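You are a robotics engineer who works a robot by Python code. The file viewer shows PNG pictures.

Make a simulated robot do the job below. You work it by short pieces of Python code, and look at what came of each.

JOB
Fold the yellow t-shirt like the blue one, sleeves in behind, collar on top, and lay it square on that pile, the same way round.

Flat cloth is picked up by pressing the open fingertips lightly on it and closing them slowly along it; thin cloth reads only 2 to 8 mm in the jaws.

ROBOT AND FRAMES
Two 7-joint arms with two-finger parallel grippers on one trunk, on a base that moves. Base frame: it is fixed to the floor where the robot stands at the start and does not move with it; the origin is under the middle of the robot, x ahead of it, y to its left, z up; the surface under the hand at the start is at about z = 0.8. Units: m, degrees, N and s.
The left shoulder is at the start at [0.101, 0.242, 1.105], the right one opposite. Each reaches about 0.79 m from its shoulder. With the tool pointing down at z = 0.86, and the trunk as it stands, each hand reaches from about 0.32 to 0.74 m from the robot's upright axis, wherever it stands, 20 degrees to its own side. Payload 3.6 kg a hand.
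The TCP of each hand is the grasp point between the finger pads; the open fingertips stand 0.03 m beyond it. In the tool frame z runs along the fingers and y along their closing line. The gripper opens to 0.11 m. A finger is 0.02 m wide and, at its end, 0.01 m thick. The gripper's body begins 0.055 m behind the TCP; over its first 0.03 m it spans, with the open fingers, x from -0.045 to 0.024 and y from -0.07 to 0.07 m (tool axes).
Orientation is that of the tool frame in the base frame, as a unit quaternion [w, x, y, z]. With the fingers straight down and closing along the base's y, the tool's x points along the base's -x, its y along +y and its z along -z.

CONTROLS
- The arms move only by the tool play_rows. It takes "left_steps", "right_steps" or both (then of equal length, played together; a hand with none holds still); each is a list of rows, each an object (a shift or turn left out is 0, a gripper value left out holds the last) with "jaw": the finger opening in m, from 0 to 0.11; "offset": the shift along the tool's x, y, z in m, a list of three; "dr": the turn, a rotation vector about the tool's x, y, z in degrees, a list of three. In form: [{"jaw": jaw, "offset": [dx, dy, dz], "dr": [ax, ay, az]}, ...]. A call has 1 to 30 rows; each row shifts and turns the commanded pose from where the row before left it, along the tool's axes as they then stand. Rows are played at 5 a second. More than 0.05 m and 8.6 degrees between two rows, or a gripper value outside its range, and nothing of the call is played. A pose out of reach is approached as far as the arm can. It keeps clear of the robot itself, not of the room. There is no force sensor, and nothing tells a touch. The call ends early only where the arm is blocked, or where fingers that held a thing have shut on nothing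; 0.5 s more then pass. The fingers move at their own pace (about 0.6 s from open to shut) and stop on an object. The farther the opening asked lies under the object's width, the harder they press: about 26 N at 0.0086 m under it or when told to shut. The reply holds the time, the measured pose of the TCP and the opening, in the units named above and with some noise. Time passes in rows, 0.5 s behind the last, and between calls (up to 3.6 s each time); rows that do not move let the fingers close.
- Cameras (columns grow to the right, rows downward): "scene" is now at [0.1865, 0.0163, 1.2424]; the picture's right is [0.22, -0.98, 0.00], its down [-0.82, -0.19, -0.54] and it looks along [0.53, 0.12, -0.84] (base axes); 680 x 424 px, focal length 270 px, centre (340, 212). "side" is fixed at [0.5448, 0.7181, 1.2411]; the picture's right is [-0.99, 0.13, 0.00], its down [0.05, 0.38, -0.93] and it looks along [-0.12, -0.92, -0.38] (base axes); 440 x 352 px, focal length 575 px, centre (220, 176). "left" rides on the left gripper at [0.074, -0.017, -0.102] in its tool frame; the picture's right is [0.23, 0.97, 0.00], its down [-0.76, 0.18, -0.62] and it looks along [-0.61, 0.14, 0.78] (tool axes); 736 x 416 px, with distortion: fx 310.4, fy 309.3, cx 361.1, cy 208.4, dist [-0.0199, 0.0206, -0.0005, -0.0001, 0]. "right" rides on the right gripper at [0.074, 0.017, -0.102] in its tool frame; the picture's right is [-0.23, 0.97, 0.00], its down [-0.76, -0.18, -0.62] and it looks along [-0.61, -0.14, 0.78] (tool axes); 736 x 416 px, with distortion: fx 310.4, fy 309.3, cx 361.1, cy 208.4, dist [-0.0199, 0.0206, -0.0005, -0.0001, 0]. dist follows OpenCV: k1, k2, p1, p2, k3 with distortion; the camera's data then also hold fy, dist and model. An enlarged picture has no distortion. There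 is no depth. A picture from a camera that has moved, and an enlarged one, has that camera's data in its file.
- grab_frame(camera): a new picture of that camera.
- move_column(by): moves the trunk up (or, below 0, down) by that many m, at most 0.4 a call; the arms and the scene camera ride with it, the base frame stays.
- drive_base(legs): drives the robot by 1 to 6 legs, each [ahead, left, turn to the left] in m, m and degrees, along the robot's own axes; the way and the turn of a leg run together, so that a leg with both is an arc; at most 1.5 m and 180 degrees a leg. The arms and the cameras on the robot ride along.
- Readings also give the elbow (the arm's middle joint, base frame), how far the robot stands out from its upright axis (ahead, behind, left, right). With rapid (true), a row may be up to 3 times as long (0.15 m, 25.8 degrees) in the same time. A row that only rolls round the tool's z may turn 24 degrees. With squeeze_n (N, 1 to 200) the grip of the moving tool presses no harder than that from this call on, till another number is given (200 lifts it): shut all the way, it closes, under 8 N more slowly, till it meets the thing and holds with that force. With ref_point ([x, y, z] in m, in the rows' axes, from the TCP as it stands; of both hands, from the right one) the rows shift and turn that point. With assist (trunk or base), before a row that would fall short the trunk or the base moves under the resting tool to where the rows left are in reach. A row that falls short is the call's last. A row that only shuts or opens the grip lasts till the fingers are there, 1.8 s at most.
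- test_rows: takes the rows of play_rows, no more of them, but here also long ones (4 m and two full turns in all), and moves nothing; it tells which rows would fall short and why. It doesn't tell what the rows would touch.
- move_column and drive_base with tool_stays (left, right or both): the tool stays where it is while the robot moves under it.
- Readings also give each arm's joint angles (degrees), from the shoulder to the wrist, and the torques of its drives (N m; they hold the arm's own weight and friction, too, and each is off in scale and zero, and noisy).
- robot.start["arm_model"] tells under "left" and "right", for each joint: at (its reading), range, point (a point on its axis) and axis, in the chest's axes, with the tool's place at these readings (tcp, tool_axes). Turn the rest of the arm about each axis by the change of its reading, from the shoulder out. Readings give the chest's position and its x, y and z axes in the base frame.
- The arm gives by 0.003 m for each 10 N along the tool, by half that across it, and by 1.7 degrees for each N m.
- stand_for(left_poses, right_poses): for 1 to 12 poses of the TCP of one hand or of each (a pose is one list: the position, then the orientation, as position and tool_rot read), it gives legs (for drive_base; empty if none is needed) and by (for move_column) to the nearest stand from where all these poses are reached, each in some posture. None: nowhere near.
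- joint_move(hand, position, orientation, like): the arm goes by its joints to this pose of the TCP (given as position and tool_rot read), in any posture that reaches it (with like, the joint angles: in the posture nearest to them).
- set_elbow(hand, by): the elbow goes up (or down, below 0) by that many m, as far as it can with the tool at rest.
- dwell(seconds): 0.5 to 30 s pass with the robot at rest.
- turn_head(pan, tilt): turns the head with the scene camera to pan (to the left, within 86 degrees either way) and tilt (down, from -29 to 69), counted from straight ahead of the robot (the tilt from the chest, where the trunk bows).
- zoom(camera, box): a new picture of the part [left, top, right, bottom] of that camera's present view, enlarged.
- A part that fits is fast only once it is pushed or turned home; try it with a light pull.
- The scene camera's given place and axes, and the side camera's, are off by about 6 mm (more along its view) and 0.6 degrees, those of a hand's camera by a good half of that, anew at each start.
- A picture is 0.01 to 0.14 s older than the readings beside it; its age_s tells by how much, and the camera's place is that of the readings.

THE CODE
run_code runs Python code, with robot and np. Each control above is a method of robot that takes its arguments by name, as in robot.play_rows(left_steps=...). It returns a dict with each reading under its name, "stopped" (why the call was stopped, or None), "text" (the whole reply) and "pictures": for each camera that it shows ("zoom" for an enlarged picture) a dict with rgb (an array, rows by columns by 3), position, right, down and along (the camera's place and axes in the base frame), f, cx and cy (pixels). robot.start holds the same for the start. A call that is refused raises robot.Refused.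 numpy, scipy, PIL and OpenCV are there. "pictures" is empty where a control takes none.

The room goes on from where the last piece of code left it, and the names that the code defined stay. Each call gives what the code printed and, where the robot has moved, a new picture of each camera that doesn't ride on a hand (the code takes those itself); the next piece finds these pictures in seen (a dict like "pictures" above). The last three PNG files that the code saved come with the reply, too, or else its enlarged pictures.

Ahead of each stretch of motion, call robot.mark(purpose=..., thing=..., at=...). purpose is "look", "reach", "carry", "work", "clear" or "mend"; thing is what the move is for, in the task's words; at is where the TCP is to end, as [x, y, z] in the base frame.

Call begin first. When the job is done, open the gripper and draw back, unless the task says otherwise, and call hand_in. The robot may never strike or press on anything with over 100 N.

Request:
begin()

```text
The code runs in /workdir/runs/start0.
time_s: 0.0
left_position: [0.4096, 0.2681, 1.0353]
left_tool_rot: [-0.003, 0.001, 1.0, -0.002]
left_gripper_width: 0.1099
left_joint angles: [153.0, 58.7, -124.1, 124.1, 148.4, -103.6, 89.3]
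left_joint torques: [9.57, -4.28, 4.5, -3.93, -0.05, 0.11, -0.16]
left_elbow: [0.231, 0.4961, 1.2341]
right_position: [0.4049, -0.0606, 1.1347]
right_tool_rot: [-0.003, -0.003, 1.0, -0.001]
right_gripper_width: 0.1099
right_joint angles: [138.5, 23.5, -89.5, 103.7, -94.6, 118.5, -138.1]
right_joint torques: [10.92, 1.32, 5.29, -1.85, -0.13, -0.05, 0.04]
right_elbow: [0.343, -0.3391, 1.278]
trunk travel left (down, up): [-0.223, 0.541]
robot x, y, heading: [0.0006, 0.0007, 0.2]
stands out: [0.47, 0.27, 0.57, 0.4]
chest position: [0.0818, 0.0001, 1.1094]
chest axes: [[0.9741, 0.0, -0.2261], [-0.0001, 1.0, -0.0001], [0.2261, 0.0001, 0.9741]]
head pan, tilt: [12.8, 57.2]
at 0 s; pictures: scene, side
```

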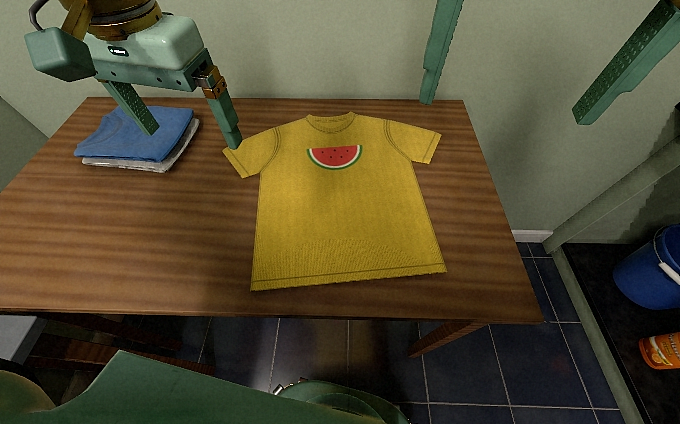

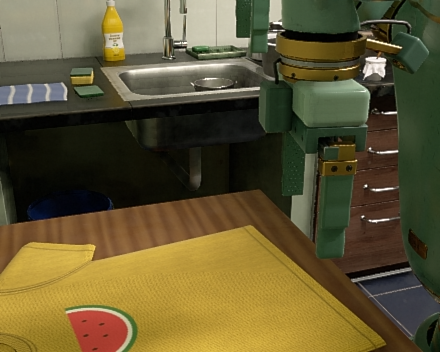

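```python
import numpy as np, cv2, json
from PIL import Image
print(robot.start.keys())
print(robot.start['arm_model'])
for k,v in robot.start['pictures'].items():
    print(k,{a:b for a,b in v.items() if a!='rgb'})
r=robot.zoom(camera='scene',box=[60,80,230,190]); z=r['pictures']['zoom']; Image.fromarray(z['rgb']).save('z1.png'); print(z['rgb'].shape,{a:b for a,b in z.items() if a!='rgb'})
for c in ['left','right']:
    r=robot.grab_frame(camera=c); p=r['pictures'][c]; Image.fromarray(p['rgb']).save(c+'.png'); print({a:b for a,b in p.items() if a!='rgb'})
```

```text
dict_keys(['stopped', 'text', 'time_s', 'left_position', 'left_tool_rot', 'left_gripper_width', 'left_joint angles', 'left_joint torques', 'left_elbow', 'right_position', 'right_tool_rot', 'right_gripper_width', 'right_joint angles', 'right_joint torques', 'right_elbow', 'trunk travel left (down, up)', 'robot x, y, heading', 'stands out', 'chest position', 'chest axes', 'head pan, tilt', 'pictures', 'arm_model'])
{'left': {'at': [152.99, 58.69, -124.11, 124.14, 148.36, -103.58, 89.26], 'range': [[-66.0, 170.0], [-23.0, 147.0], [-147.0, 147.0], [2.0, 144.0], [-164.0, 164.0], [-164.0, 164.0], [-172.0, 172.0]], 'point': [[0.0193, 0.1736, 0.0002], [0.0193, 0.2416, 0.0002], [0.0414, 0.3216, 0.0435], [0.1168, 0.4956, 0.1557], [0.1863, 0.4322, 0.1777], [0.2934, 0.2685, 0.1878], [0.3056, 0.2683, 0.1341]], 'axis': [[0.0, -1.0, -0.0001], [-0.8912, -0.0001, 0.4537], [-0.2357, -0.8543, -0.4632], [0.5205, 0.2915, -0.8025], [-0.547, 0.8356, -0.0513], [-0.9551, -0.0085, 0.296], [-0.2215, 0.0036, 0.9752]], 'slides': [False, False, False, False, False, False, False], 'tcp': [0.3355, 0.2679, 0.0025], 'tool_axes': [[-0.9752, 0.0011, -0.2215], [0.0018, 1.0, -0.0033], [0.2215, -0.0036, -0.9752]]}, 'right': {'at': [138.51, 23.49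, -89.52, 103.65, -94.55, 118.5, -138.12], 'range': [[-66.0, 170.0], [-23.0, 147.0], [-147.0, 147.0], [2.0, 144.0], [-164.0, 164.0], [-164.0, 164.0], [-172.0, 172.0]], 'point': [[0.0193, -0.1738, 0.0001], [0.0193, -0.2418, 0.0001], [0.0762, -0.2791, 0.0645], [0.2163, -0.3394, 0.2235], [0.2451, -0.2536, 0.2573], [0.2661, -0.0607, 0.2835], [0.2782, -0.0607, 0.2298]], 'axis': [[0.0, -1.0, -0.0001], [0.7494, 0.0001, -0.6621], [0.6072, -0.3986, 0.6873], [-0.7517, -0.0078, 0.6595], [0.1069, 0.9853, 0.1335], [-0.4567, 0.6408, -0.6171], [0.2211, -0.001, -0.9753]], 'slides': [False, False, False, False, False, False, False], 'tcp': [0.3081, -0.0609, 0.0982], 'tool_axes': [[-0.9752, -0.0057, -0.2211], [-0.0053, 1.0, -0.0023], [0.2211, -0.001, -0.9753]]}}
scene {'position': array([0.1865, 0.0163, 1.2424]), 'right': array([ 0.2219, -0.9751,  0.    ]), 'down': array([-0.8195, -0.1865, -0.5418]), 'along': array([ 0.5283,  0.1203, -0.8405]), 'f': 269.9, 'cx': 340.0, 'cy': 212.0, 'age_s': 0.043}
right {'position': array([ 0.3314, -0.0457,  1.2372]), 'right': array([ 0.2225,  0.9749, -0.0029]), 'down': array([ 0.7657, -0.1729,  0.6196]), 'along': array([ 0.6035, -0.1401, -0.785 ]), 'f': 310.4, 'cx': 361.1, 'cy': 208.4, 'fy': 309.3, 'dist': array([-0.0199,  0.0206, -0.0005, -0.0001,  0.    ]), 'model': 'radial', 'age_s': 0.021}
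left {'position': array([0.3368, 0.2508, 1.1383]), 'right': array([-0.2254,  0.9743, -0.0034]), 'down': array([0.7649, 0.1791, 0.6189]), 'along': array([ 0.6035,  0.1369, -0.7855]), 'f': 310.4, 'cx': 361.1, 'cy': 208.4, 'fy': 309.3, 'dist': array([-0.0199,  0.0206, -0.0005, -0.0001,  0.    ]), 'model': 'radial', 'age_s': 0.039}
side {'position': array([0.5448, 0.7181, 1.2411]), 'right': array([-0.9915,  0.1298,  0.    ]), 'down': array([ 0.0493,  0.3765, -0.9251]), 'along': array([-0.1201, -0.9173, -0.3797]), 'f': 574.8, 'cx': 220.0, 'cy': 176.0, 'age_s': 0.117}
(424, 680, 3) {'position': array([0.1865, 0.0163, 1.2424]), 'right': array([ 0.2219, -0.9751,  0.    ]), 'down': array([-0.8195, -0.1865, -0.5418]), 'along': array([ 0.5283,  0.1203, -0.8405]), 'f': 1040.5, 'cx': 1091.6, 'cy': 508.8, 'age_s': 0.043}
{'position': array([0.3368, 0.2508, 1.1383]), 'right': array([-0.2254,  0.9743, -0.0034]), 'down': array([0.7649, 0.1791, 0.6189]), 'along': array([ 0.6035,  0.1369, -0.7855]), 'f': 310.4, 'cx': 361.1, 'cy': 208.4, 'fy': 309.3, 'dist': array([-0.0199,  0.0206, -0.0005, -0.0001,  0.    ]), 'model': 'radial', 'age_s': 0.039}
{'position': array([ 0.3314, -0.0457,  1.2372]), 'right': array([ 0.2225,  0.9749, -0.0029]), 'down': array([ 0.7657, -0.1729,  0.6196]), 'along': array([ 0.6035, -0.1401, -0.785 ]), 'f': 310.4, 'cx': 361.1, 'cy': 208.4, 'fy': 309.3, 'dist': array([-0.0199,  0.0206, -0.0005, -0.0001,  0.    ]), 'model': 'radial', 'age_s': 0.021}
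at 0 s; pictures: z1.png, left.png, right.png
```

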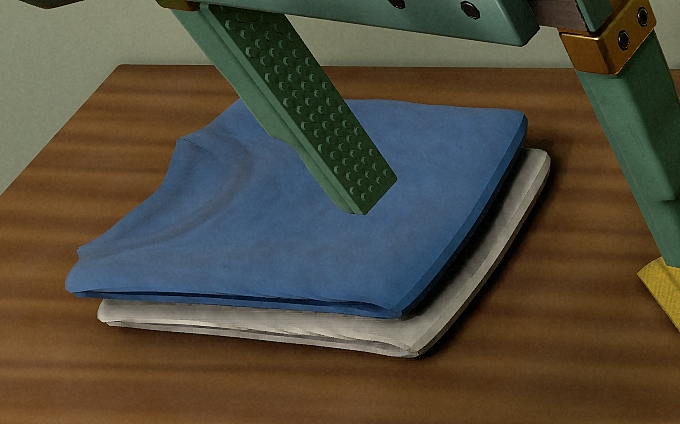

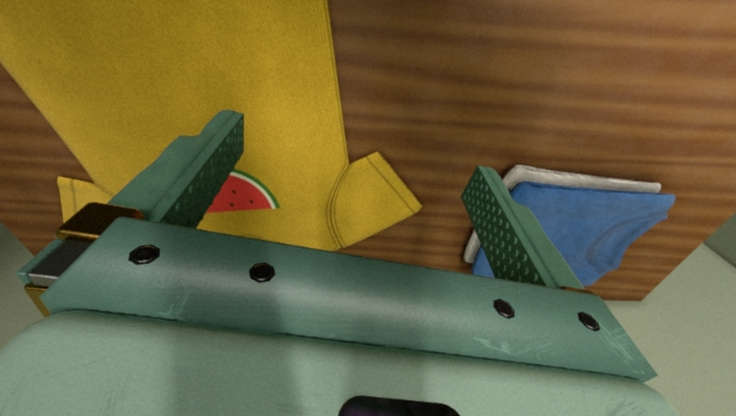

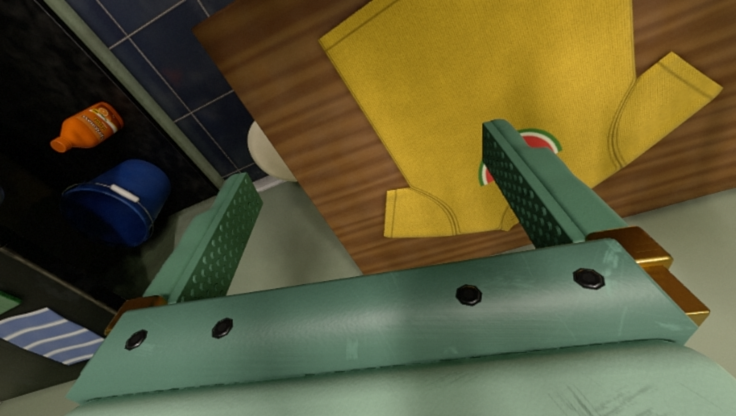

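```python
def ray(p,u,v):
    fy=p.get('fy',p['f'])
    if 'dist' in p:
        K=np.array([[p['f'],0,p['cx']],[0,fy,p['cy']],[0,0,1]])
        x,y=cv2.undistortPoints(np.array([[[u,v]]],float),K,np.array(p['dist']))[0,0]
    else:
        x,y=(u-p['cx'])/p['f'],(v-p['cy'])/fy
    d=np.array(p['along'])+x*np.array(p['right'])+y*np.array(p['down'])
    return np.array(p['position']),d/np.linalg.norm(d)
def onz(p,u,v,z):
    o,d=ray(p,u,v); return o+d*(z-o[2])/d[2]
def proj(p,P):
    P=np.asarray(P,float); q=P-np.array(p['position'])
    zc=q@np.array(p['along']); x=q@np.array(p['right'])/zc; y=q@np.array(p['down'])/zc
    if 'dist' in p:
        k1,k2,p1,p2,k3=p['dist']; r2=x*x+y*y; s=1+k1*r2+k2*r2*r2+k3*r2**3
        x,y=x*s+2*p1*x*y+p2*(r2+2*x*x), y*s+p1*(r2+2*y*y)+2*p2*x*y
    u=p['cx']+p['f']*x; v=p['cy']+p.get('fy',p['f'])*y
    u=np.where(zc>0.01,u,-1e4)
    return np.stack([u,v],-1)
def tri(obs):
    A=np.zeros((3,3));b=np.zeros(3);R=[]
    for p,u,v in obs:
        o,d=ray(p,u,v); M=np.eye(3)-np.outer(d,d); A+=M;b+=M@o;R.append((o,M))
    X=np.linalg.solve(A,b); return X,[round(float(np.linalg.norm(M@(X-o))),4) for o,M in R]
def top(p,z,xr=(0.2,0.9),yr=(-0.35,0.8),res=0.001,grid=0.05,name=None):
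    xs=np.arange(xr[1],xr[0],-res); ys=np.arange(yr[1],yr[0],-res)
    X,Y=np.meshgrid(xs,ys,indexing='ij'); P=np.stack([X,Y,np.full_like(X,z)],-1)
    uv=proj(p,P).astype(np.float32)
    im=cv2.remap(p['rgb'],uv[...,0],uv[...,1],cv2.INTER_CUBIC)
    if grid:
        ov=im.copy()
        for x in np.arange(np.ceil(xr[0]/grid)*grid,xr[1],grid):
            r=int(round((xr[1]-x)/res)); cv2.line(ov,(0,r),(im.shape[1],r),(255,255,255),1); cv2.putText(im,'%.2f'%x,(2,r-2),0,0.4,(0,255,255),1);cv2.putText(ov,'%.2f'%x,(2,r-2),0,0.4,(0,255,255),1)
        for y in np.arange(np.ceil(yr[0]/grid)*grid,yr[1],grid):
            c=int(round((yr[1]-y)/res)); cv2.line(ov,(c,0),(c,im.shape[0]),(255,255,255),1); cv2.putText(im,'%.2f'%y,(c+2,12),0,0.4,(0,255,255),1);cv2.putText(ov,'%.2f'%y,(c+2,12),0,0.4,(0,255,255),1)
        im=cv2.addWeighted(im,0.75,ov,0.25,0)
    if name: Image.fromarray(im).save(name)
    return im
S0=robot.start['pictures']['scene']; D0=robot.start['pictures']['side']
L0=robot.grab_frame(camera='left')['pictures']['left']; R0=robot.grab_frame(camera='right')['pictures']['right']
top(S0,0.8,name='t1.png'); top(L0,0.8,name='t2.png'); top(R0,0.8,name='t3.png')
print(tri([(S0,445,271),(D0,249,226),(R0,319,40)]))
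print(tri([(S0,251,290),(D0,386,346)]))
print(tri([(S0,441,134),(R0,385,236)]))
print(tri([(S0,222,151),(R0,722,89),(L0,422,208)]))
print(tri([(S0,242,177),(R0,671,52),(L0,377,152)]))
print(tri([(S0,543,322),(D0,259,189),(R0,194,30)]))
```

```text
(array([ 0.38806207, -0.11770588,  0.80317571]), [0.0039, 0.0011, 0.0045])
(array([0.28089604, 0.19199441, 0.79542303]), [0.0039, 0.0039])
(array([ 0.72669873, -0.09831668,  0.81218286]), [0.0074, 0.0074])
(array([0.57034197, 0.38751518, 0.80357211]), [0.009, 0.006, 0.0037])
(array([0.50320231, 0.30628784, 0.80607614]), [0.0064, 0.0049, 0.0016])
(array([ 0.34139967, -0.26652027,  0.80138361]), [0.0059, 0.0014, 0.0068])
at 0 s; pictures: t1.png, t2.png, t3.png
```

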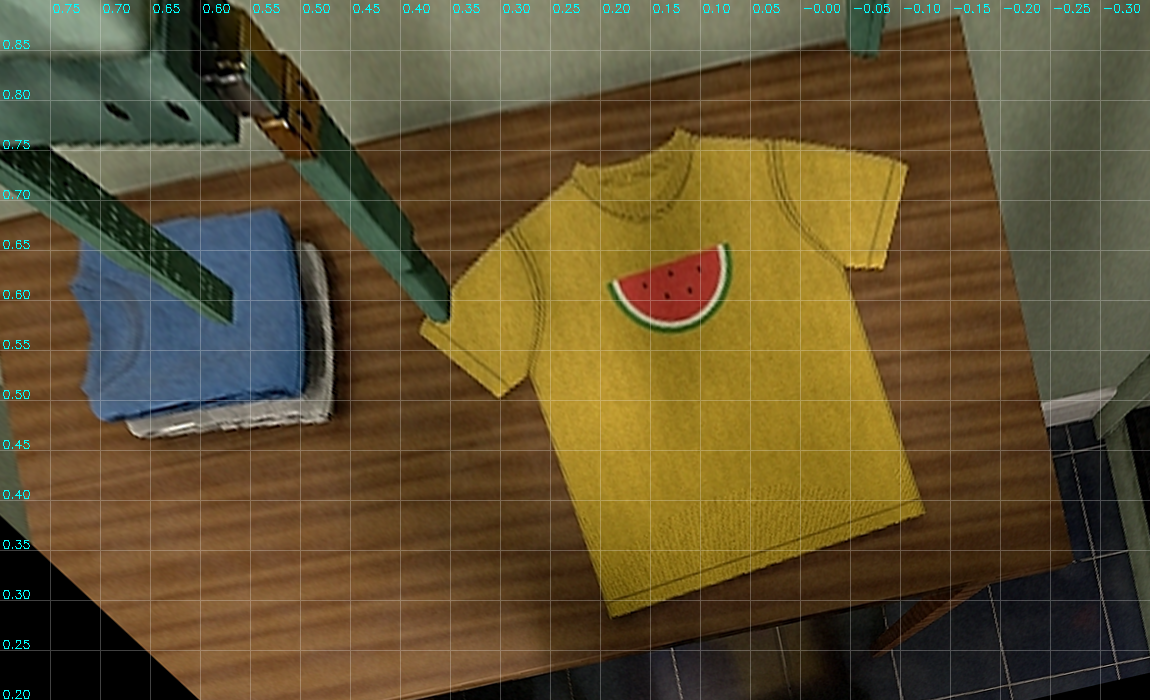

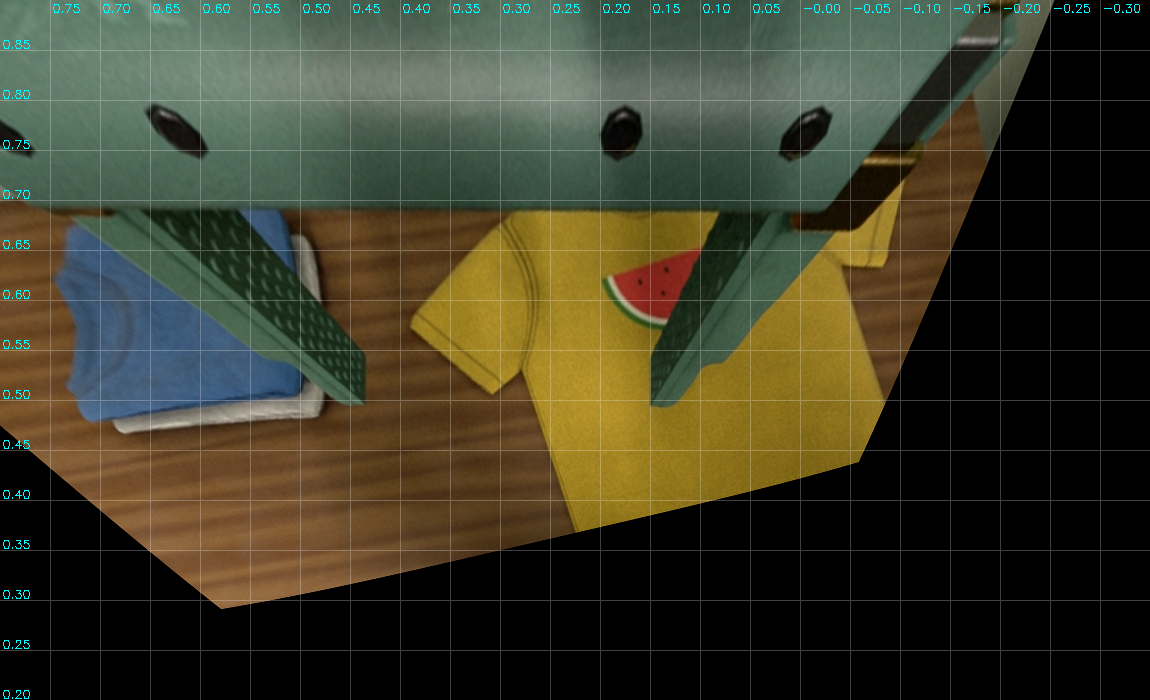

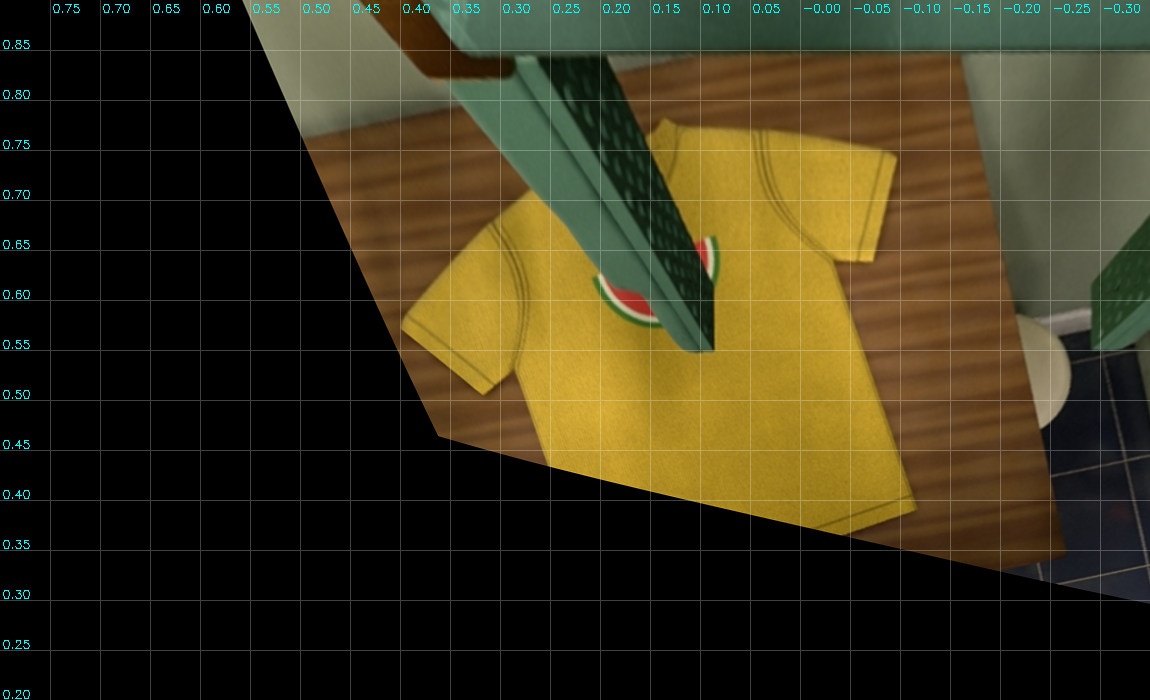

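```python
a=robot.zoom(camera='scene',box=[65,100,135,175])['pictures']['zoom']; 
b=robot.zoom(camera='scene',box=[130,100,210,180])['pictures']['zoom']
c=robot.zoom(camera='left',box=[450,150,690,300])['pictures']['zoom']
for n,p in zip('abc',(a,b,c)):
    im=Image.fromarray(p['rgb']); im=im.resize((im.width*3//2,im.height*3//2),Image.LANCZOS); 
    arr=(255*(np.array(im)/255.)**0.7).astype(np.uint8); Image.fromarray(arr).save(f'z{n}.png')
ZP=(a,b,c)
```

```text
at 0 s; pictures: za.png, zb.png, zc.png
```

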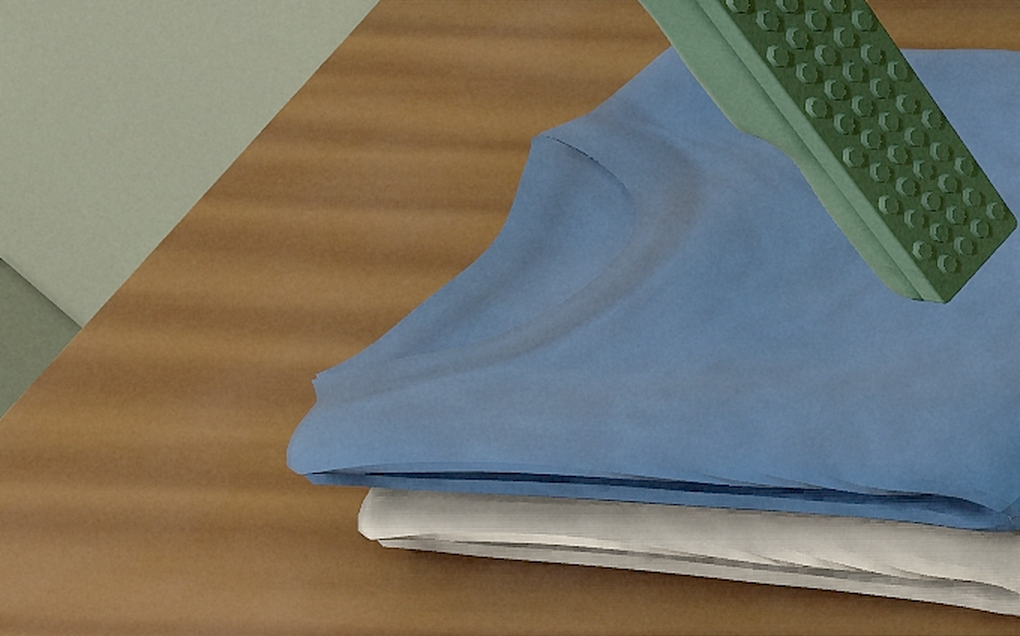

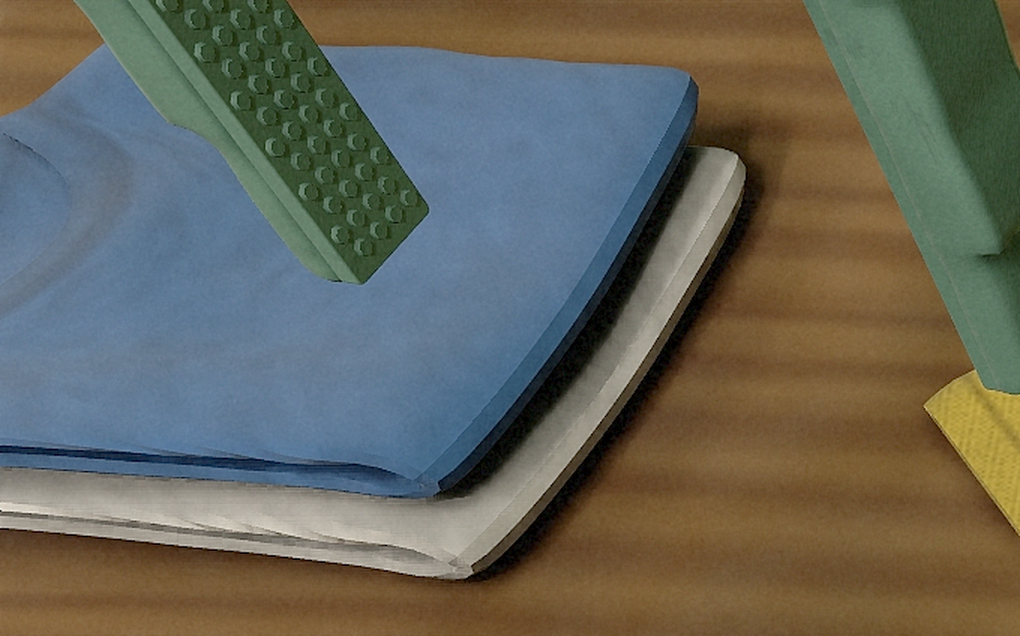

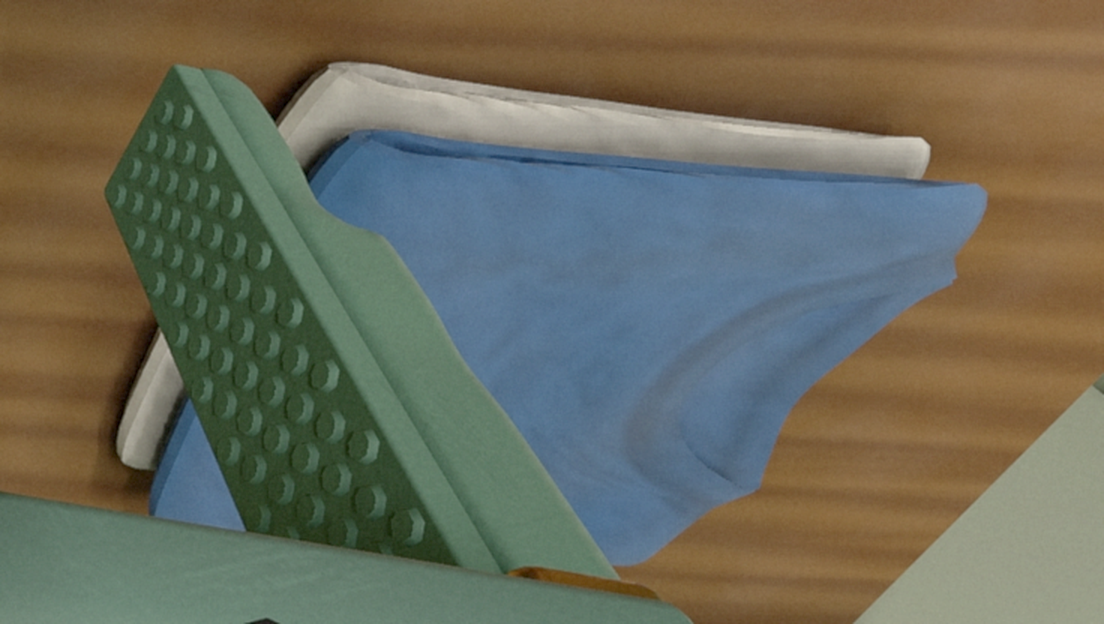

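```python
a=robot.zoom(camera='scene',box=[275,100,388,171])['pictures']['zoom']; 
b=robot.zoom(camera='scene',box=[240,235,353,306])['pictures']['zoom']
c=robot.zoom(camera='side',box=[0,220,140,352])['pictures']['zoom']
for n,p in zip('abc',(a,b,c)):
    im=Image.fromarray(p['rgb']); im=im.resize((im.width*3//2,im.height*3//2),Image.LANCZOS); 
    im.save(f'z{n}.png')
```

```text
at 0 s; pictures: za.png, zb.png, zc.png
```

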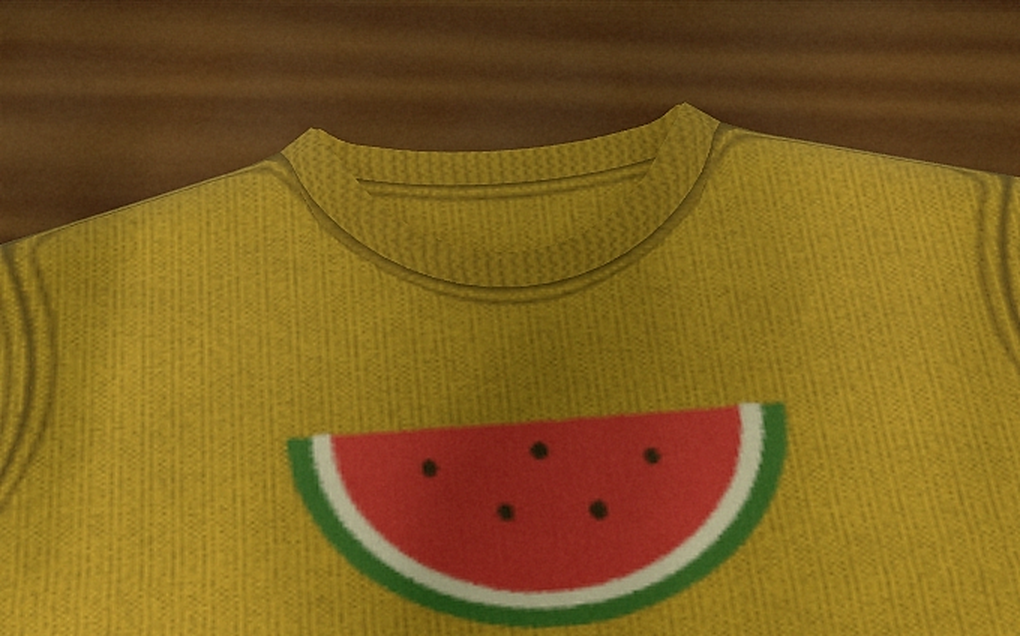

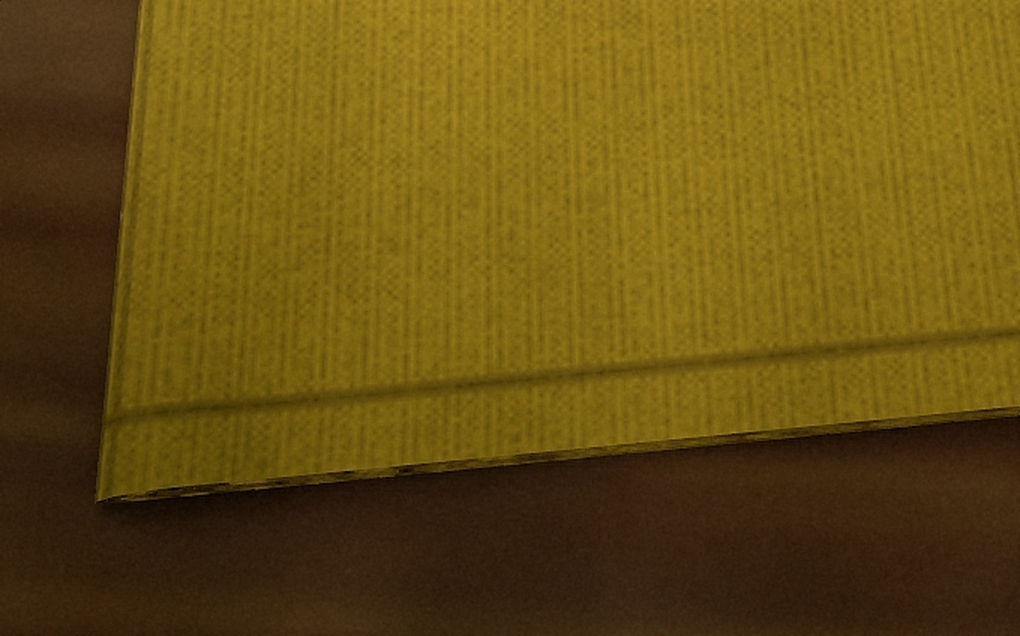

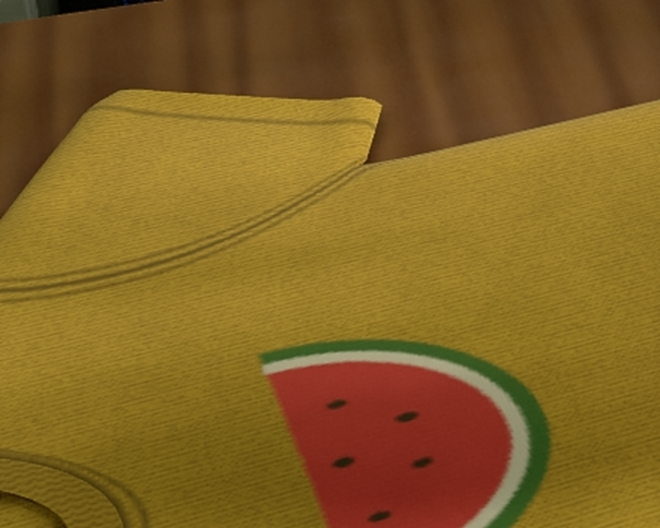

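```python
a=robot.zoom(camera='scene',box=[0,270,260,424])['pictures']['zoom']; 
b=robot.zoom(camera='scene',box=[230,280,560,424])['pictures']['zoom']
for n,p in zip('ab',(a,b)):
    im=Image.fromarray(p['rgb']); im=im.resize((im.width*3//2,im.height*3//2),Image.LANCZOS); 
    arr=(255*(np.array(im)/255.)**0.5).astype(np.uint8); Image.fromarray(arr).save(f'z{n}.png')
pa,pb,pc=ZP
k=1/1.5
for nm,o in dict(blue_near_fold=[(pb,430*k,487*k),(pc,365*k,135*k)], white_near_fold=[(pb,465*k,572*k),(pc,335*k,66*k)],
   collar_near=[(pa,315*k,377*k),(pc,955*k,280*k)], collar_far=[(pa,535*k,138*k),(pc,760*k,488*k)], blue_near_sh=[(pa,290*k,462*k),(pc,984*k,190*k)],
   white_far=[(pb,742*k,160*k),(pc,120*k,458*k)]).items():
    print(nm,tri(o))
top(S0,0.83,xr=(0.4,0.75),yr=(0.4,0.8),res=0.0005,name='t1.png')
```

```text
blue_near_fold (array([0.51578602, 0.5167162 , 0.78476912]), [0.0021, 0.0021])
white_near_fold (array([0.50117321, 0.50559869, 0.76776558]), [0.0012, 0.0012])
collar_near (array([0.52250438, 0.74969741, 0.78458916]), [0.0048, 0.0048])
collar_far (array([0.6983252, 0.8775222, 0.7093108]), [0.0033, 0.0033])
blue_near_sh (array([0.47865112, 0.69970742, 0.80493385]), [0.0044, 0.0044])
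white_far (array([0.68865829, 0.51672677, 0.76924947]), [0.0025, 0.0025])
at 0 s; pictures: za.png, zb.png, t1.png
```

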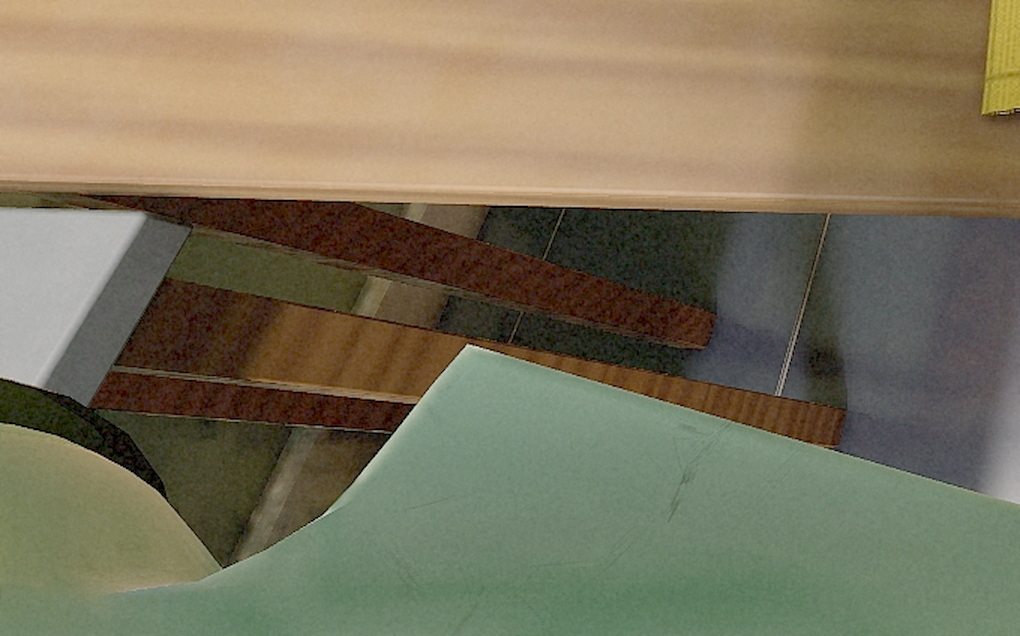

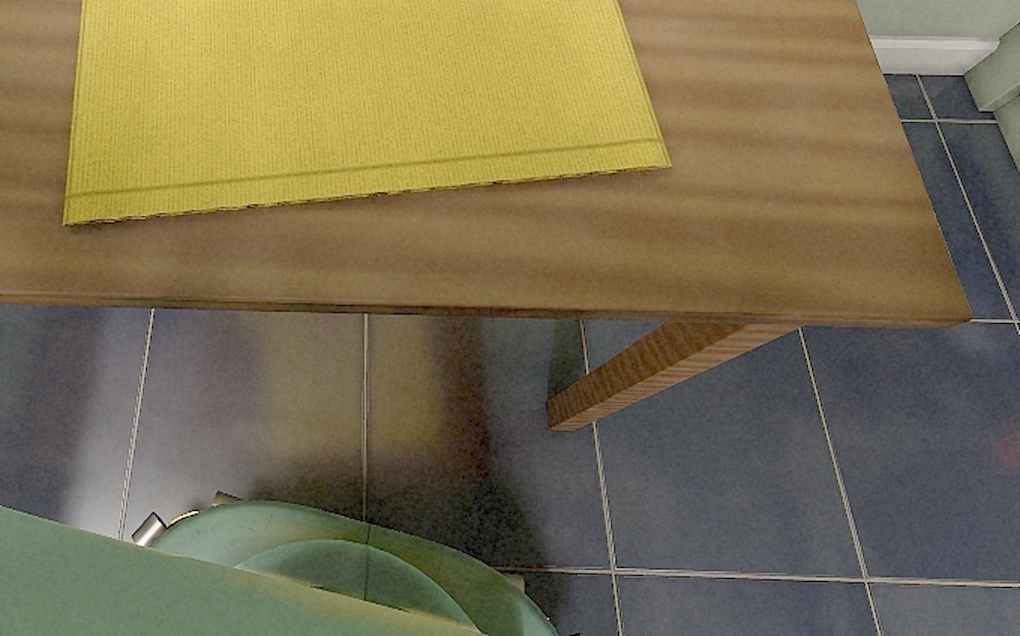

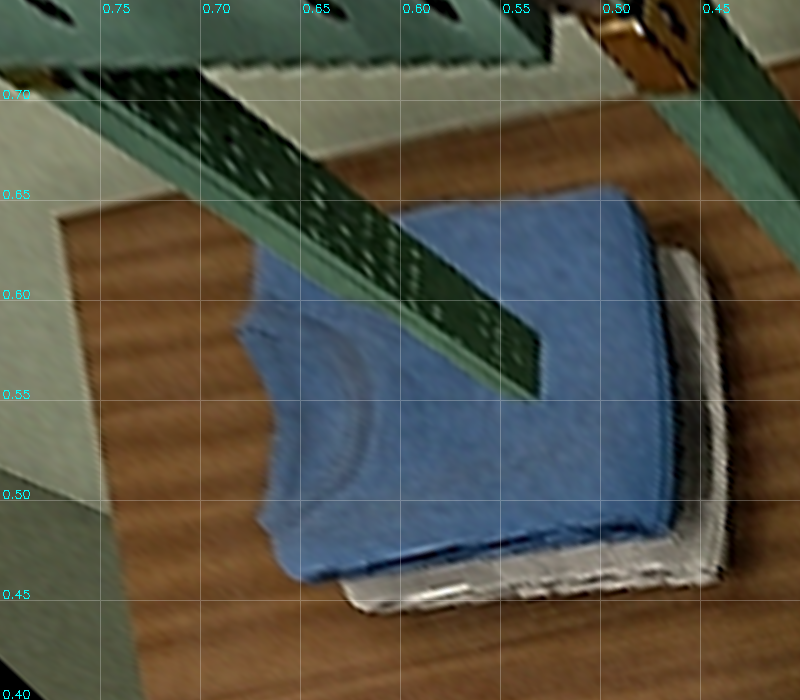

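```python
from scipy.spatial.transform import Rotation as Rot
k=1/1.5
print('leg1',onz(a,843*k,410*k,0),onz(a,840*k,445*k,0),'leg2',onz(a,714*k,315*k,0),onz(a,708*k,348*k,0))
for z in (0.45,0.6,0.7): print('seat',z,onz(a,192*k,228*k,z),onz(a,95*k,405*k,z))
print('table leg R',onz(b,549*k,402*k,0),onz(b,575*k,430*k,0))
print('base front',onz(b,300*k,505*k,0.25),onz(b,220*k,495*k,0.15))
print('table',[onz(S0,*p,0.8).round(3) for p in [(543,322),(0,308),(463,100),(87,97)]])
print('wall',onz(S0,530,242,0),onz(S0,545,242,0))
def Rtool(yaw,tilt_x=0,tilt_y=0):
    # yaw 0: fingers down, closing along base y, tool x toward -x
    R0=np.array([[-1,0,0],[0,1,0],[0,0,-1.]])
    return Rot.from_euler('z',yaw,degrees=True).as_matrix()@R0@Rot.from_euler('xy',[tilt_x,tilt_y],degrees=True).as_matrix()
def quat(R):
    q=Rot.from_matrix(R).as_quat(); return [q[3],q[0],q[1],q[2]]
def pose(p,R): return [float(x) for x in list(p)+quat(R)]
ang=18.3; U=np.array([np.cos(np.radians(ang)),np.sin(np.radians(ang)),0]); V=np.array([-U[1],U[0],0]); O=np.array([0.335,0.036,0])
def W(s,t,z): return O+s*U+t*V+np.array([0,0,z])
Ls=[pose(W(0.40,t,z),Rtool(ang)) for t,z in [(0.09,.83),(-0.07,1.0),(-0.09,.83),(0.07,1.0)]]
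Rs=[pose(W(0.02,t,z),Rtool(ang)) for t,z in [(0.09,.83),(-0.07,1.0),(-0.09,.83),(0.07,1.0)]]
print(robot.stand_for(left_poses=Ls,right_poses=Rs)['text'])
print(robot.stand_for(left_poses=Ls[:2],right_poses=Rs[:2])['text'])
```

```text
leg1 [0.13974147 0.5190631  0.        ] [0.11098771 0.50774017 0.        ] leg2 [0.19009518 0.69404288 0.        ] [0.16028387 0.68349568 0.        ]
seat 0.45 [0.15737172 0.83846621 0.45      ] [0.05108358 0.81374279 0.45      ]
seat 0.6 [0.16288566 0.68283151 0.6       ] [0.07671768 0.6627882  0.6       ]
seat 0.7 [0.16656161 0.57907505 0.7       ] [0.09380708 0.5621518  0.7       ]
table leg R [ 0.37625261 -0.22689672  0.        ] [ 0.35061352 -0.26320445  0.        ]
base front [0.18880835 0.05825844 0.25      ] [0.17839994 0.15179186 0.15      ]
table [array([ 0.337, -0.271,  0.8  ]), array([0.168, 0.565, 0.8  ]), array([ 0.883, -0.161,  0.8  ]), array([0.672, 0.825, 0.8  ])]
wall [ 1.005027   -0.79318572  0.        ] [ 1.02203746 -0.86793518  0.        ]
legs: None
by: None
legs: [[0.075, 0.075, 0.0], [0.0, 0.0, -30.0]]
by: 0.1
at 0 s; pictures: scene, side
```

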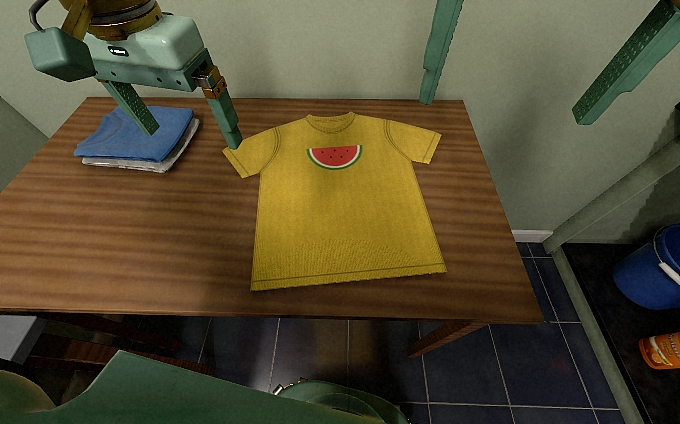

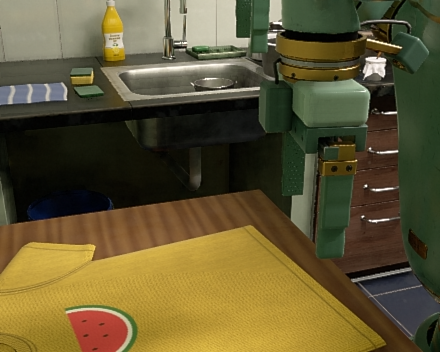

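```python
from scipy.optimize import least_squares
AM=robot.start['arm_model']
def rotm(a,th):
    a=np.asarray(a); K=np.array([[0,-a[2],a[1]],[a[2],0,-a[0]],[-a[1],a[0],0]]); return np.eye(3)+np.sin(th)*K+(1-np.cos(th))*K@K
def fk(h,q):
    m=AM[h]; R=np.eye(3); t=np.zeros(3); pts=[]
    for i in range(7):
        p=np.array(m['point'][i]); ax=np.array(m['axis'][i]); ax=ax/np.linalg.norm(ax)
        pts.append(R@p+t)
        Ri=rotm(ax,np.radians(q[i]-m['at'][i])); ti=p-Ri@p
        t=R@ti+t; R=R@Ri
    return R@np.array(m['tcp'])+t, R@np.array(m['tool_axes']).T, np.array(pts)
def chest(x,y,hd,cx=0.0818,cz=1.1094,pitch=13.07):
    Rz=Rot.from_euler('z',hd,degrees=True).as_matrix()
    return np.array([x,y,0])+Rz@np.array([cx,0,cz]), Rz@Rot.from_euler('y',pitch,degrees=True).as_matrix()
def ik(h,ch,p,R,q0):
    c,C=ch; pl=C.T@(np.array(p)-c); Rl=C.T@R; rg=np.array(AM[h]['range']); q0=np.clip(q0,rg[:,0]+1.01,rg[:,1]-1.01)
    def f(q):
        a,B,_=fk(h,q); return np.r_[(a-pl)*1000,Rot.from_matrix(B@Rl.T).as_rotvec()*300,(q-q0)*0.01]
    s=least_squares(f,q0,bounds=(rg[:,0]+1,rg[:,1]-1),max_nfev=60)
    return s.x,np.linalg.norm(s.fun[:6]),(C@fk(h,s.x)[2].T).T+c
ch=chest(0,0,0)
for h in ('left','right'):
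    a_,B,pts=fk(h,AM[h]['at']); print(ch[1]@a_+ch[0],(ch[1]@B).round(2)); print(((ch[1]@pts.T).T+ch[0]).round(3))
# torso outline from the side camera, assuming it is near y=0.05
for uv in [(398,60),(398,130),(402,200),(410,260),(430,290),(418,335)]:
    o,d=ray(D0,*uv); print(uv,[(o+d*(y-o[1])/d[1]).round(3) for y in (0.0,0.08)])
z=robot.zoom(camera='side',box=[300,150,440,352])['pictures']['zoom']; Image.fromarray((255*(z['rgb']/255.)**0.6).astype(np.uint8)).save('za.png')
```

```text
[0.40917406 0.2679     1.03596483] [[-1.  0. -0.]
 [ 0.  1. -0.]
 [ 0. -0. -1.]]
[[0.101 0.174 1.105]
 [0.101 0.242 1.105]
 [0.132 0.322 1.142]
 [0.231 0.496 1.235]
 [0.303 0.432 1.24 ]
 [0.41  0.268 1.226]
 [0.41  0.268 1.171]]
[ 0.40412559 -0.0609      1.13538195] [[-1.   -0.01 -0.01]
 [-0.01  1.   -0.  ]
 [ 0.01 -0.   -1.  ]]
[[ 0.101 -0.174  1.105]
 [ 0.101 -0.242  1.105]
 [ 0.171 -0.279  1.155]
 [ 0.343 -0.339  1.278]
 [ 0.379 -0.254  1.305]
 [ 0.405 -0.061  1.325]
 [ 0.405 -0.061  1.27 ]]
(398, 60) [array([0.215, 0.   , 1.096]), array([0.252, 0.08 , 1.112])]
(398, 130) [array([0.204, 0.   , 0.999]), array([0.242, 0.08 , 1.026])]
(402, 200) [array([ 0.184, -0.   ,  0.892]), array([0.224, 0.08 , 0.931])]
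(410, 260) [array([0.159, 0.   , 0.79 ]), array([0.202, 0.08 , 0.84 ])]
(430, 290) [array([0.118, 0.   , 0.733]), array([0.166, 0.08 , 0.789])]
(418, 335) [array([0.126, 0.   , 0.647]), array([0.173, 0.08 , 0.713])]
at 0 s; pictures: za.png
```

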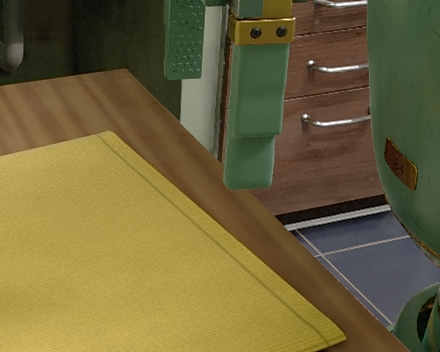

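```python
from scipy.spatial.transform import Slerp
def qR(q): return Rot.from_quat([q[1],q[2],q[3],q[0]]).as_matrix()
ST=robot.start
def cur(h,r=None):
    r=r or ST; return np.array(r[h+'_position']),qR(r[h+'_tool_rot'])
def rows_from(p0,R0,wps):
    rows=[]
    for w in wps:
        p,R=np.array(w[0]),w[1]
        row={'offset':[float(x) for x in R0.T@(p-p0)],'dr':[float(x) for x in np.degrees(Rot.from_matrix(R0.T@R).as_rotvec())]}
        if len(w)>2 and w[2] is not None: row['jaw']=float(w[2])
        rows.append(row); p0,R0=p,R
    return rows
TZ=0.80
def tip(p,R): return np.array(p)-0.03*R[:,2]   # TCP for a fingertip at p
def T(s,t,h,yaw=0,tx=0,ty=0):
    R=Rtool(ang+yaw,tx,ty); return (tip(W(s,t,TZ+h),R),R)
print(Rtool(0,20,0)[:,2],Rtool(0,0,20)[:,2])
seq=[(0.09,0.06),(0.09,0),(0.03,0.1),(-0.07,0.16),(0.0,0.08),(0.08,0.0),(0.08,0.05),(-0.09,0.05),(-0.09,0),(-0.03,0.1),(0.07,0.16),(0,0.08),(-0.08,0)]
r=robot.test_rows(right_steps=rows_from(*cur('right'),[T(0.03,t,h) for t,h in seq])); print(r['text'])
r=robot.test_rows(left_steps=rows_from(*cur('left'),[T(0.385,t,h) for t,h in seq])); print(r['text'])
r=robot.test_rows(left_steps=rows_from(*cur('left'),[T(0.385,t,h,ty=-20) for t,h in seq]),right_steps=rows_from(*cur('right'),[T(0.03,t,h) for t,h in seq])); print(r['text'])
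```

```text
[ 0.         -0.34202014 -0.93969262] [-0.34202014  0.         -0.93969262]
every row is in reach
left hand would fall short: row 4, 5, 8, 9, 10, 12, 13 (row 4: the arm is stretched; short by 0.088 m and 0.0 degrees; the last pose is in reach with the trunk moved by -0.1 m; with assist the robot looks for a place from which the rows are in reach)
every row is in reach
at 0 s; pictures: scene, side
```

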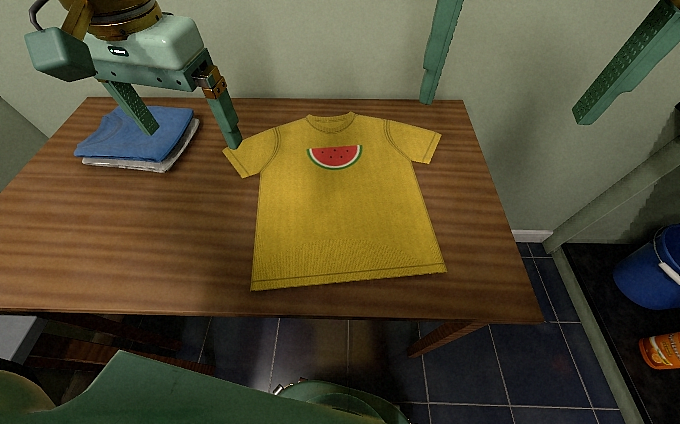

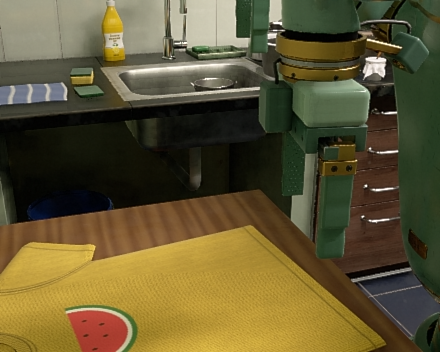

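```python
def rel(st,w):
    Rz=Rot.from_euler('z',-st[2],degrees=True).as_matrix()
    return (Rz@(np.array(w[0])-np.array([st[0],st[1],0])),Rz@w[1])
seq=[(0.09,0.06,0,0),(0.09,0,0,0),(0.03,0.1,0,-10),(-0.07,0.16,0,-15),(0.0,0.08,10,-10),(0.08,0.0,20,0),(0.08,0.05,20,0),(-0.09,0.05,0,-8),(-0.09,0,0,0),(-0.03,0.1,0,-10),(0.07,0.16,0,-15),(0,0.08,-10,-10),(-0.08,0,-20,-10)]
for st in [(0.03,0,-10),(0.04,0.0,-10),(0.03,0.05,-15),(0.03,0.1,-20),(0.03,0.15,-25),(0.05,0.05,-10),(0.05,0,-5)]:
    r=robot.test_rows(left_steps=rows_from(*cur('left'),[rel(st,T(0.385,t,h,tx=tx,ty=ty)) for t,h,tx,ty in seq]),right_steps=rows_from(*cur('right'),[rel(st,T(0.03,t,h,tx=tx)) for t,h,tx,ty in seq])); print(st,r['text'])
```

```text
(0.03, 0, -10) right hand would fall short: row 6, 7 (row 6: joint 2 at its end (1 is at the shoulder); short by 0.065 m and 5.0 degrees; another posture of the arm reaches the last pose; with assist the robot looks for a place from which the rows are in reach)
(0.04, 0.0, -10) right hand would fall short: row 6, 7, 8 (row 6: joint 2 at its end (1 is at the shoulder); short by 0.066 m and 5.0 degrees; another posture of the arm reaches the last pose; with assist the robot looks for a place from which the rows are in reach)
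(0.03, 0.05, -15) right hand would fall short: row 1, 2, 3, 6, 7, 8 (row 1: the arm would meet the robot's body; short by 0.052 m and 5.0 degrees; another posture of the arm reaches the last pose; with assist the robot looks for a place from which the rows are in reach)
(0.03, 0.1, -20) right hand would fall short: row 1, 2, 3, 6, 7, 8 (row 1: the arm would meet the robot's body; short by 0.071 m and 8.0 degrees; another posture of the arm reaches the last pose; with assist the robot looks for a place from which the rows are in reach)
(0.03, 0.15, -25) right hand would fall short: row 1, 2, 3, 6, 7, 8 (row 1: the arm would meet the robot's body; short by 0.055 m and 7.0 degrees; another posture of the arm reaches the last pose; with assist the robot looks for a place from which the rows are in reach)
(0.05, 0.05, -10) right hand would fall short: row 1, 2, 3, 4, 5, 6, 7, 8, 11, 12 (row 1: the arm would meet the robot's body; short by 0.091 m and 7.0 degrees; another posture of the arm reaches the last pose; with assist the robot looks for a place from which the rows are in reach)
(0.05, 0, -5) right hand would fall short: row 1, 2, 3, 4, 5, 6, 7, 8, 9, 12, 13 (row 1: the arm would meet the robot's body; short by 0.041 m and 3.0 degrees; another posture of the arm reaches the last pose; with assist the robot looks for a place from which the rows are in reach)
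at 0 s; pictures: scene, side
```

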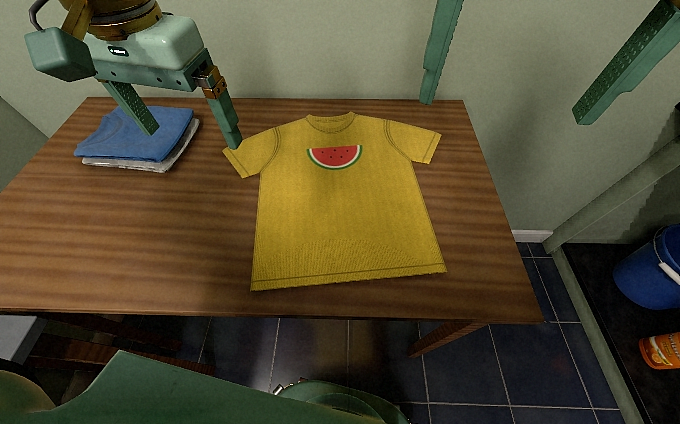

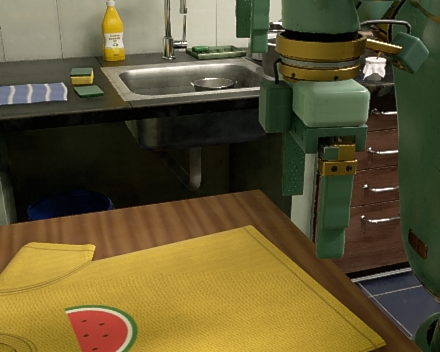

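```python
from scipy.interpolate import PchipInterpolator, CubicSpline
CMD={h:cur(h) for h in ('left','right')}
LOG=[]
def path(h,keys,n,ease=True,times=None,start=None):
    """keys: list of (p,R[,jaw]); smooth curve from the commanded pose through them, n rows"""
    p0,R0=start or CMD[h]; P=np.array([p0]+[k[0] for k in keys]); Rs=[R0]+[k[1] for k in keys]
    if times is None:
        d=np.r_[0,np.cumsum(np.linalg.norm(np.diff(P,axis=0),axis=1)+1e-3)]; ts=d/d[-1]
    else: ts=np.r_[0,times]/times[-1]
    u=np.arange(1,n+1)/n
    if ease: u=0.35*u+0.65*(0.5-0.5*np.cos(np.pi*u))
    u=np.clip(u,0,1)
    f=PchipInterpolator(ts,P); sl=Slerp(ts,Rot.from_matrix(np.array(Rs)))
    return [[f(x),sl(x).as_matrix(),None] for x in u]
def play(L=None,R=None,test=False,**kw):
    global ST
    a={}
    if L: a['left_steps']=rows_from(*CMD['left'],L)
    if R: a['right_steps']=rows_from(*CMD['right'],R)
    if test:
        for k_,v in a.items(): print(k_,'max step %.3f %.1f'%(max(np.linalg.norm(x['offset']) for x in v),max(np.linalg.norm(x['dr']) for x in v)))
        t=robot.test_rows(**a)['text']; print(t); return t
    r=robot.play_rows(**a,**kw); ST=r; LOG.append(r)
    if L: CMD['left']=(np.array(L[-1][0]),L[-1][1])
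    if R: CMD['right']=(np.array(R[-1][0]),R[-1][1])
    rep(r); return r
def rep(r):
    print('t',r['time_s'],'stopped',r['stopped'])
    for h in ('left','right'):
        p,Rm=cur(h,r); print(h,p,'err mm',((p-CMD[h][0])*1000).round(1),'deg',np.degrees(Rot.from_matrix(Rm@CMD[h][1].T).as_rotvec()).round(1),'jaw',r[h+'_gripper_width'],'\n   q',r[h+'_joint angles'],'tq',r[h+'_joint torques'])
    print('chest',r['chest position'],r['robot x, y, heading'])
def grab(c,name=None):
    p=robot.grab_frame(camera=c)['pictures'][c]
    if name: Image.fromarray(p['rgb']).save(name)
    return p
L=path('left',[T(0.36,0.095,0.085),T(0.385,0.09,0.035)],12,times=[0.75,1]); R=path('right',[T(0.04,0.065,0.11),T(0.03,0.09,0.035)],12,times=[0.75,1])
for i in range(2,12): 
    L[i][2]=R[i][2]=max(0.05,0.11-0.01*(i-1))
t=play(L,R,test=True)
if 'every row' in t:
    robot.mark(purpose='reach',thing='yellow t-shirt, left fold line at shoulder and hem',at=list(L[-1][0]))
    play(L,R)
    L1=grab('left','left.png'); R1=grab('right','right.png')
```

```text
left_steps max step 0.041 2.8
right_steps max step 0.039 2.7
every row is in reach
t 3.6 stopped None
left [0.6723 0.2422 0.8662] err mm [ 0.  -0.1  1.2] deg [ 0.1  0.1 -0.1] jaw 0.05 
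   q [107.1, 20.7, -114.3, 47.0, 135.8, -91.2, 68.4] tq [20.11, 0.44, 3.48, -2.7, -0.1, 0.2, -0.12]
right [0.3346 0.1314 0.866 ] err mm [-0.6  0.5  1. ] deg [ 0.  -0.2 -0.2] jaw 0.05 
   q [108.6, -13.4, -103.1, 96.7, -112.7, 89.6, -115.5] tq [11.1, 1.57, 6.58, 0.83, -0.14, -0.07, 0.04]
chest [0.0814, 0.0003, 1.1101] [0.0006, 0.0007, 0.2]
at 4 s; pictures: scene, side, left.png, right.png
```

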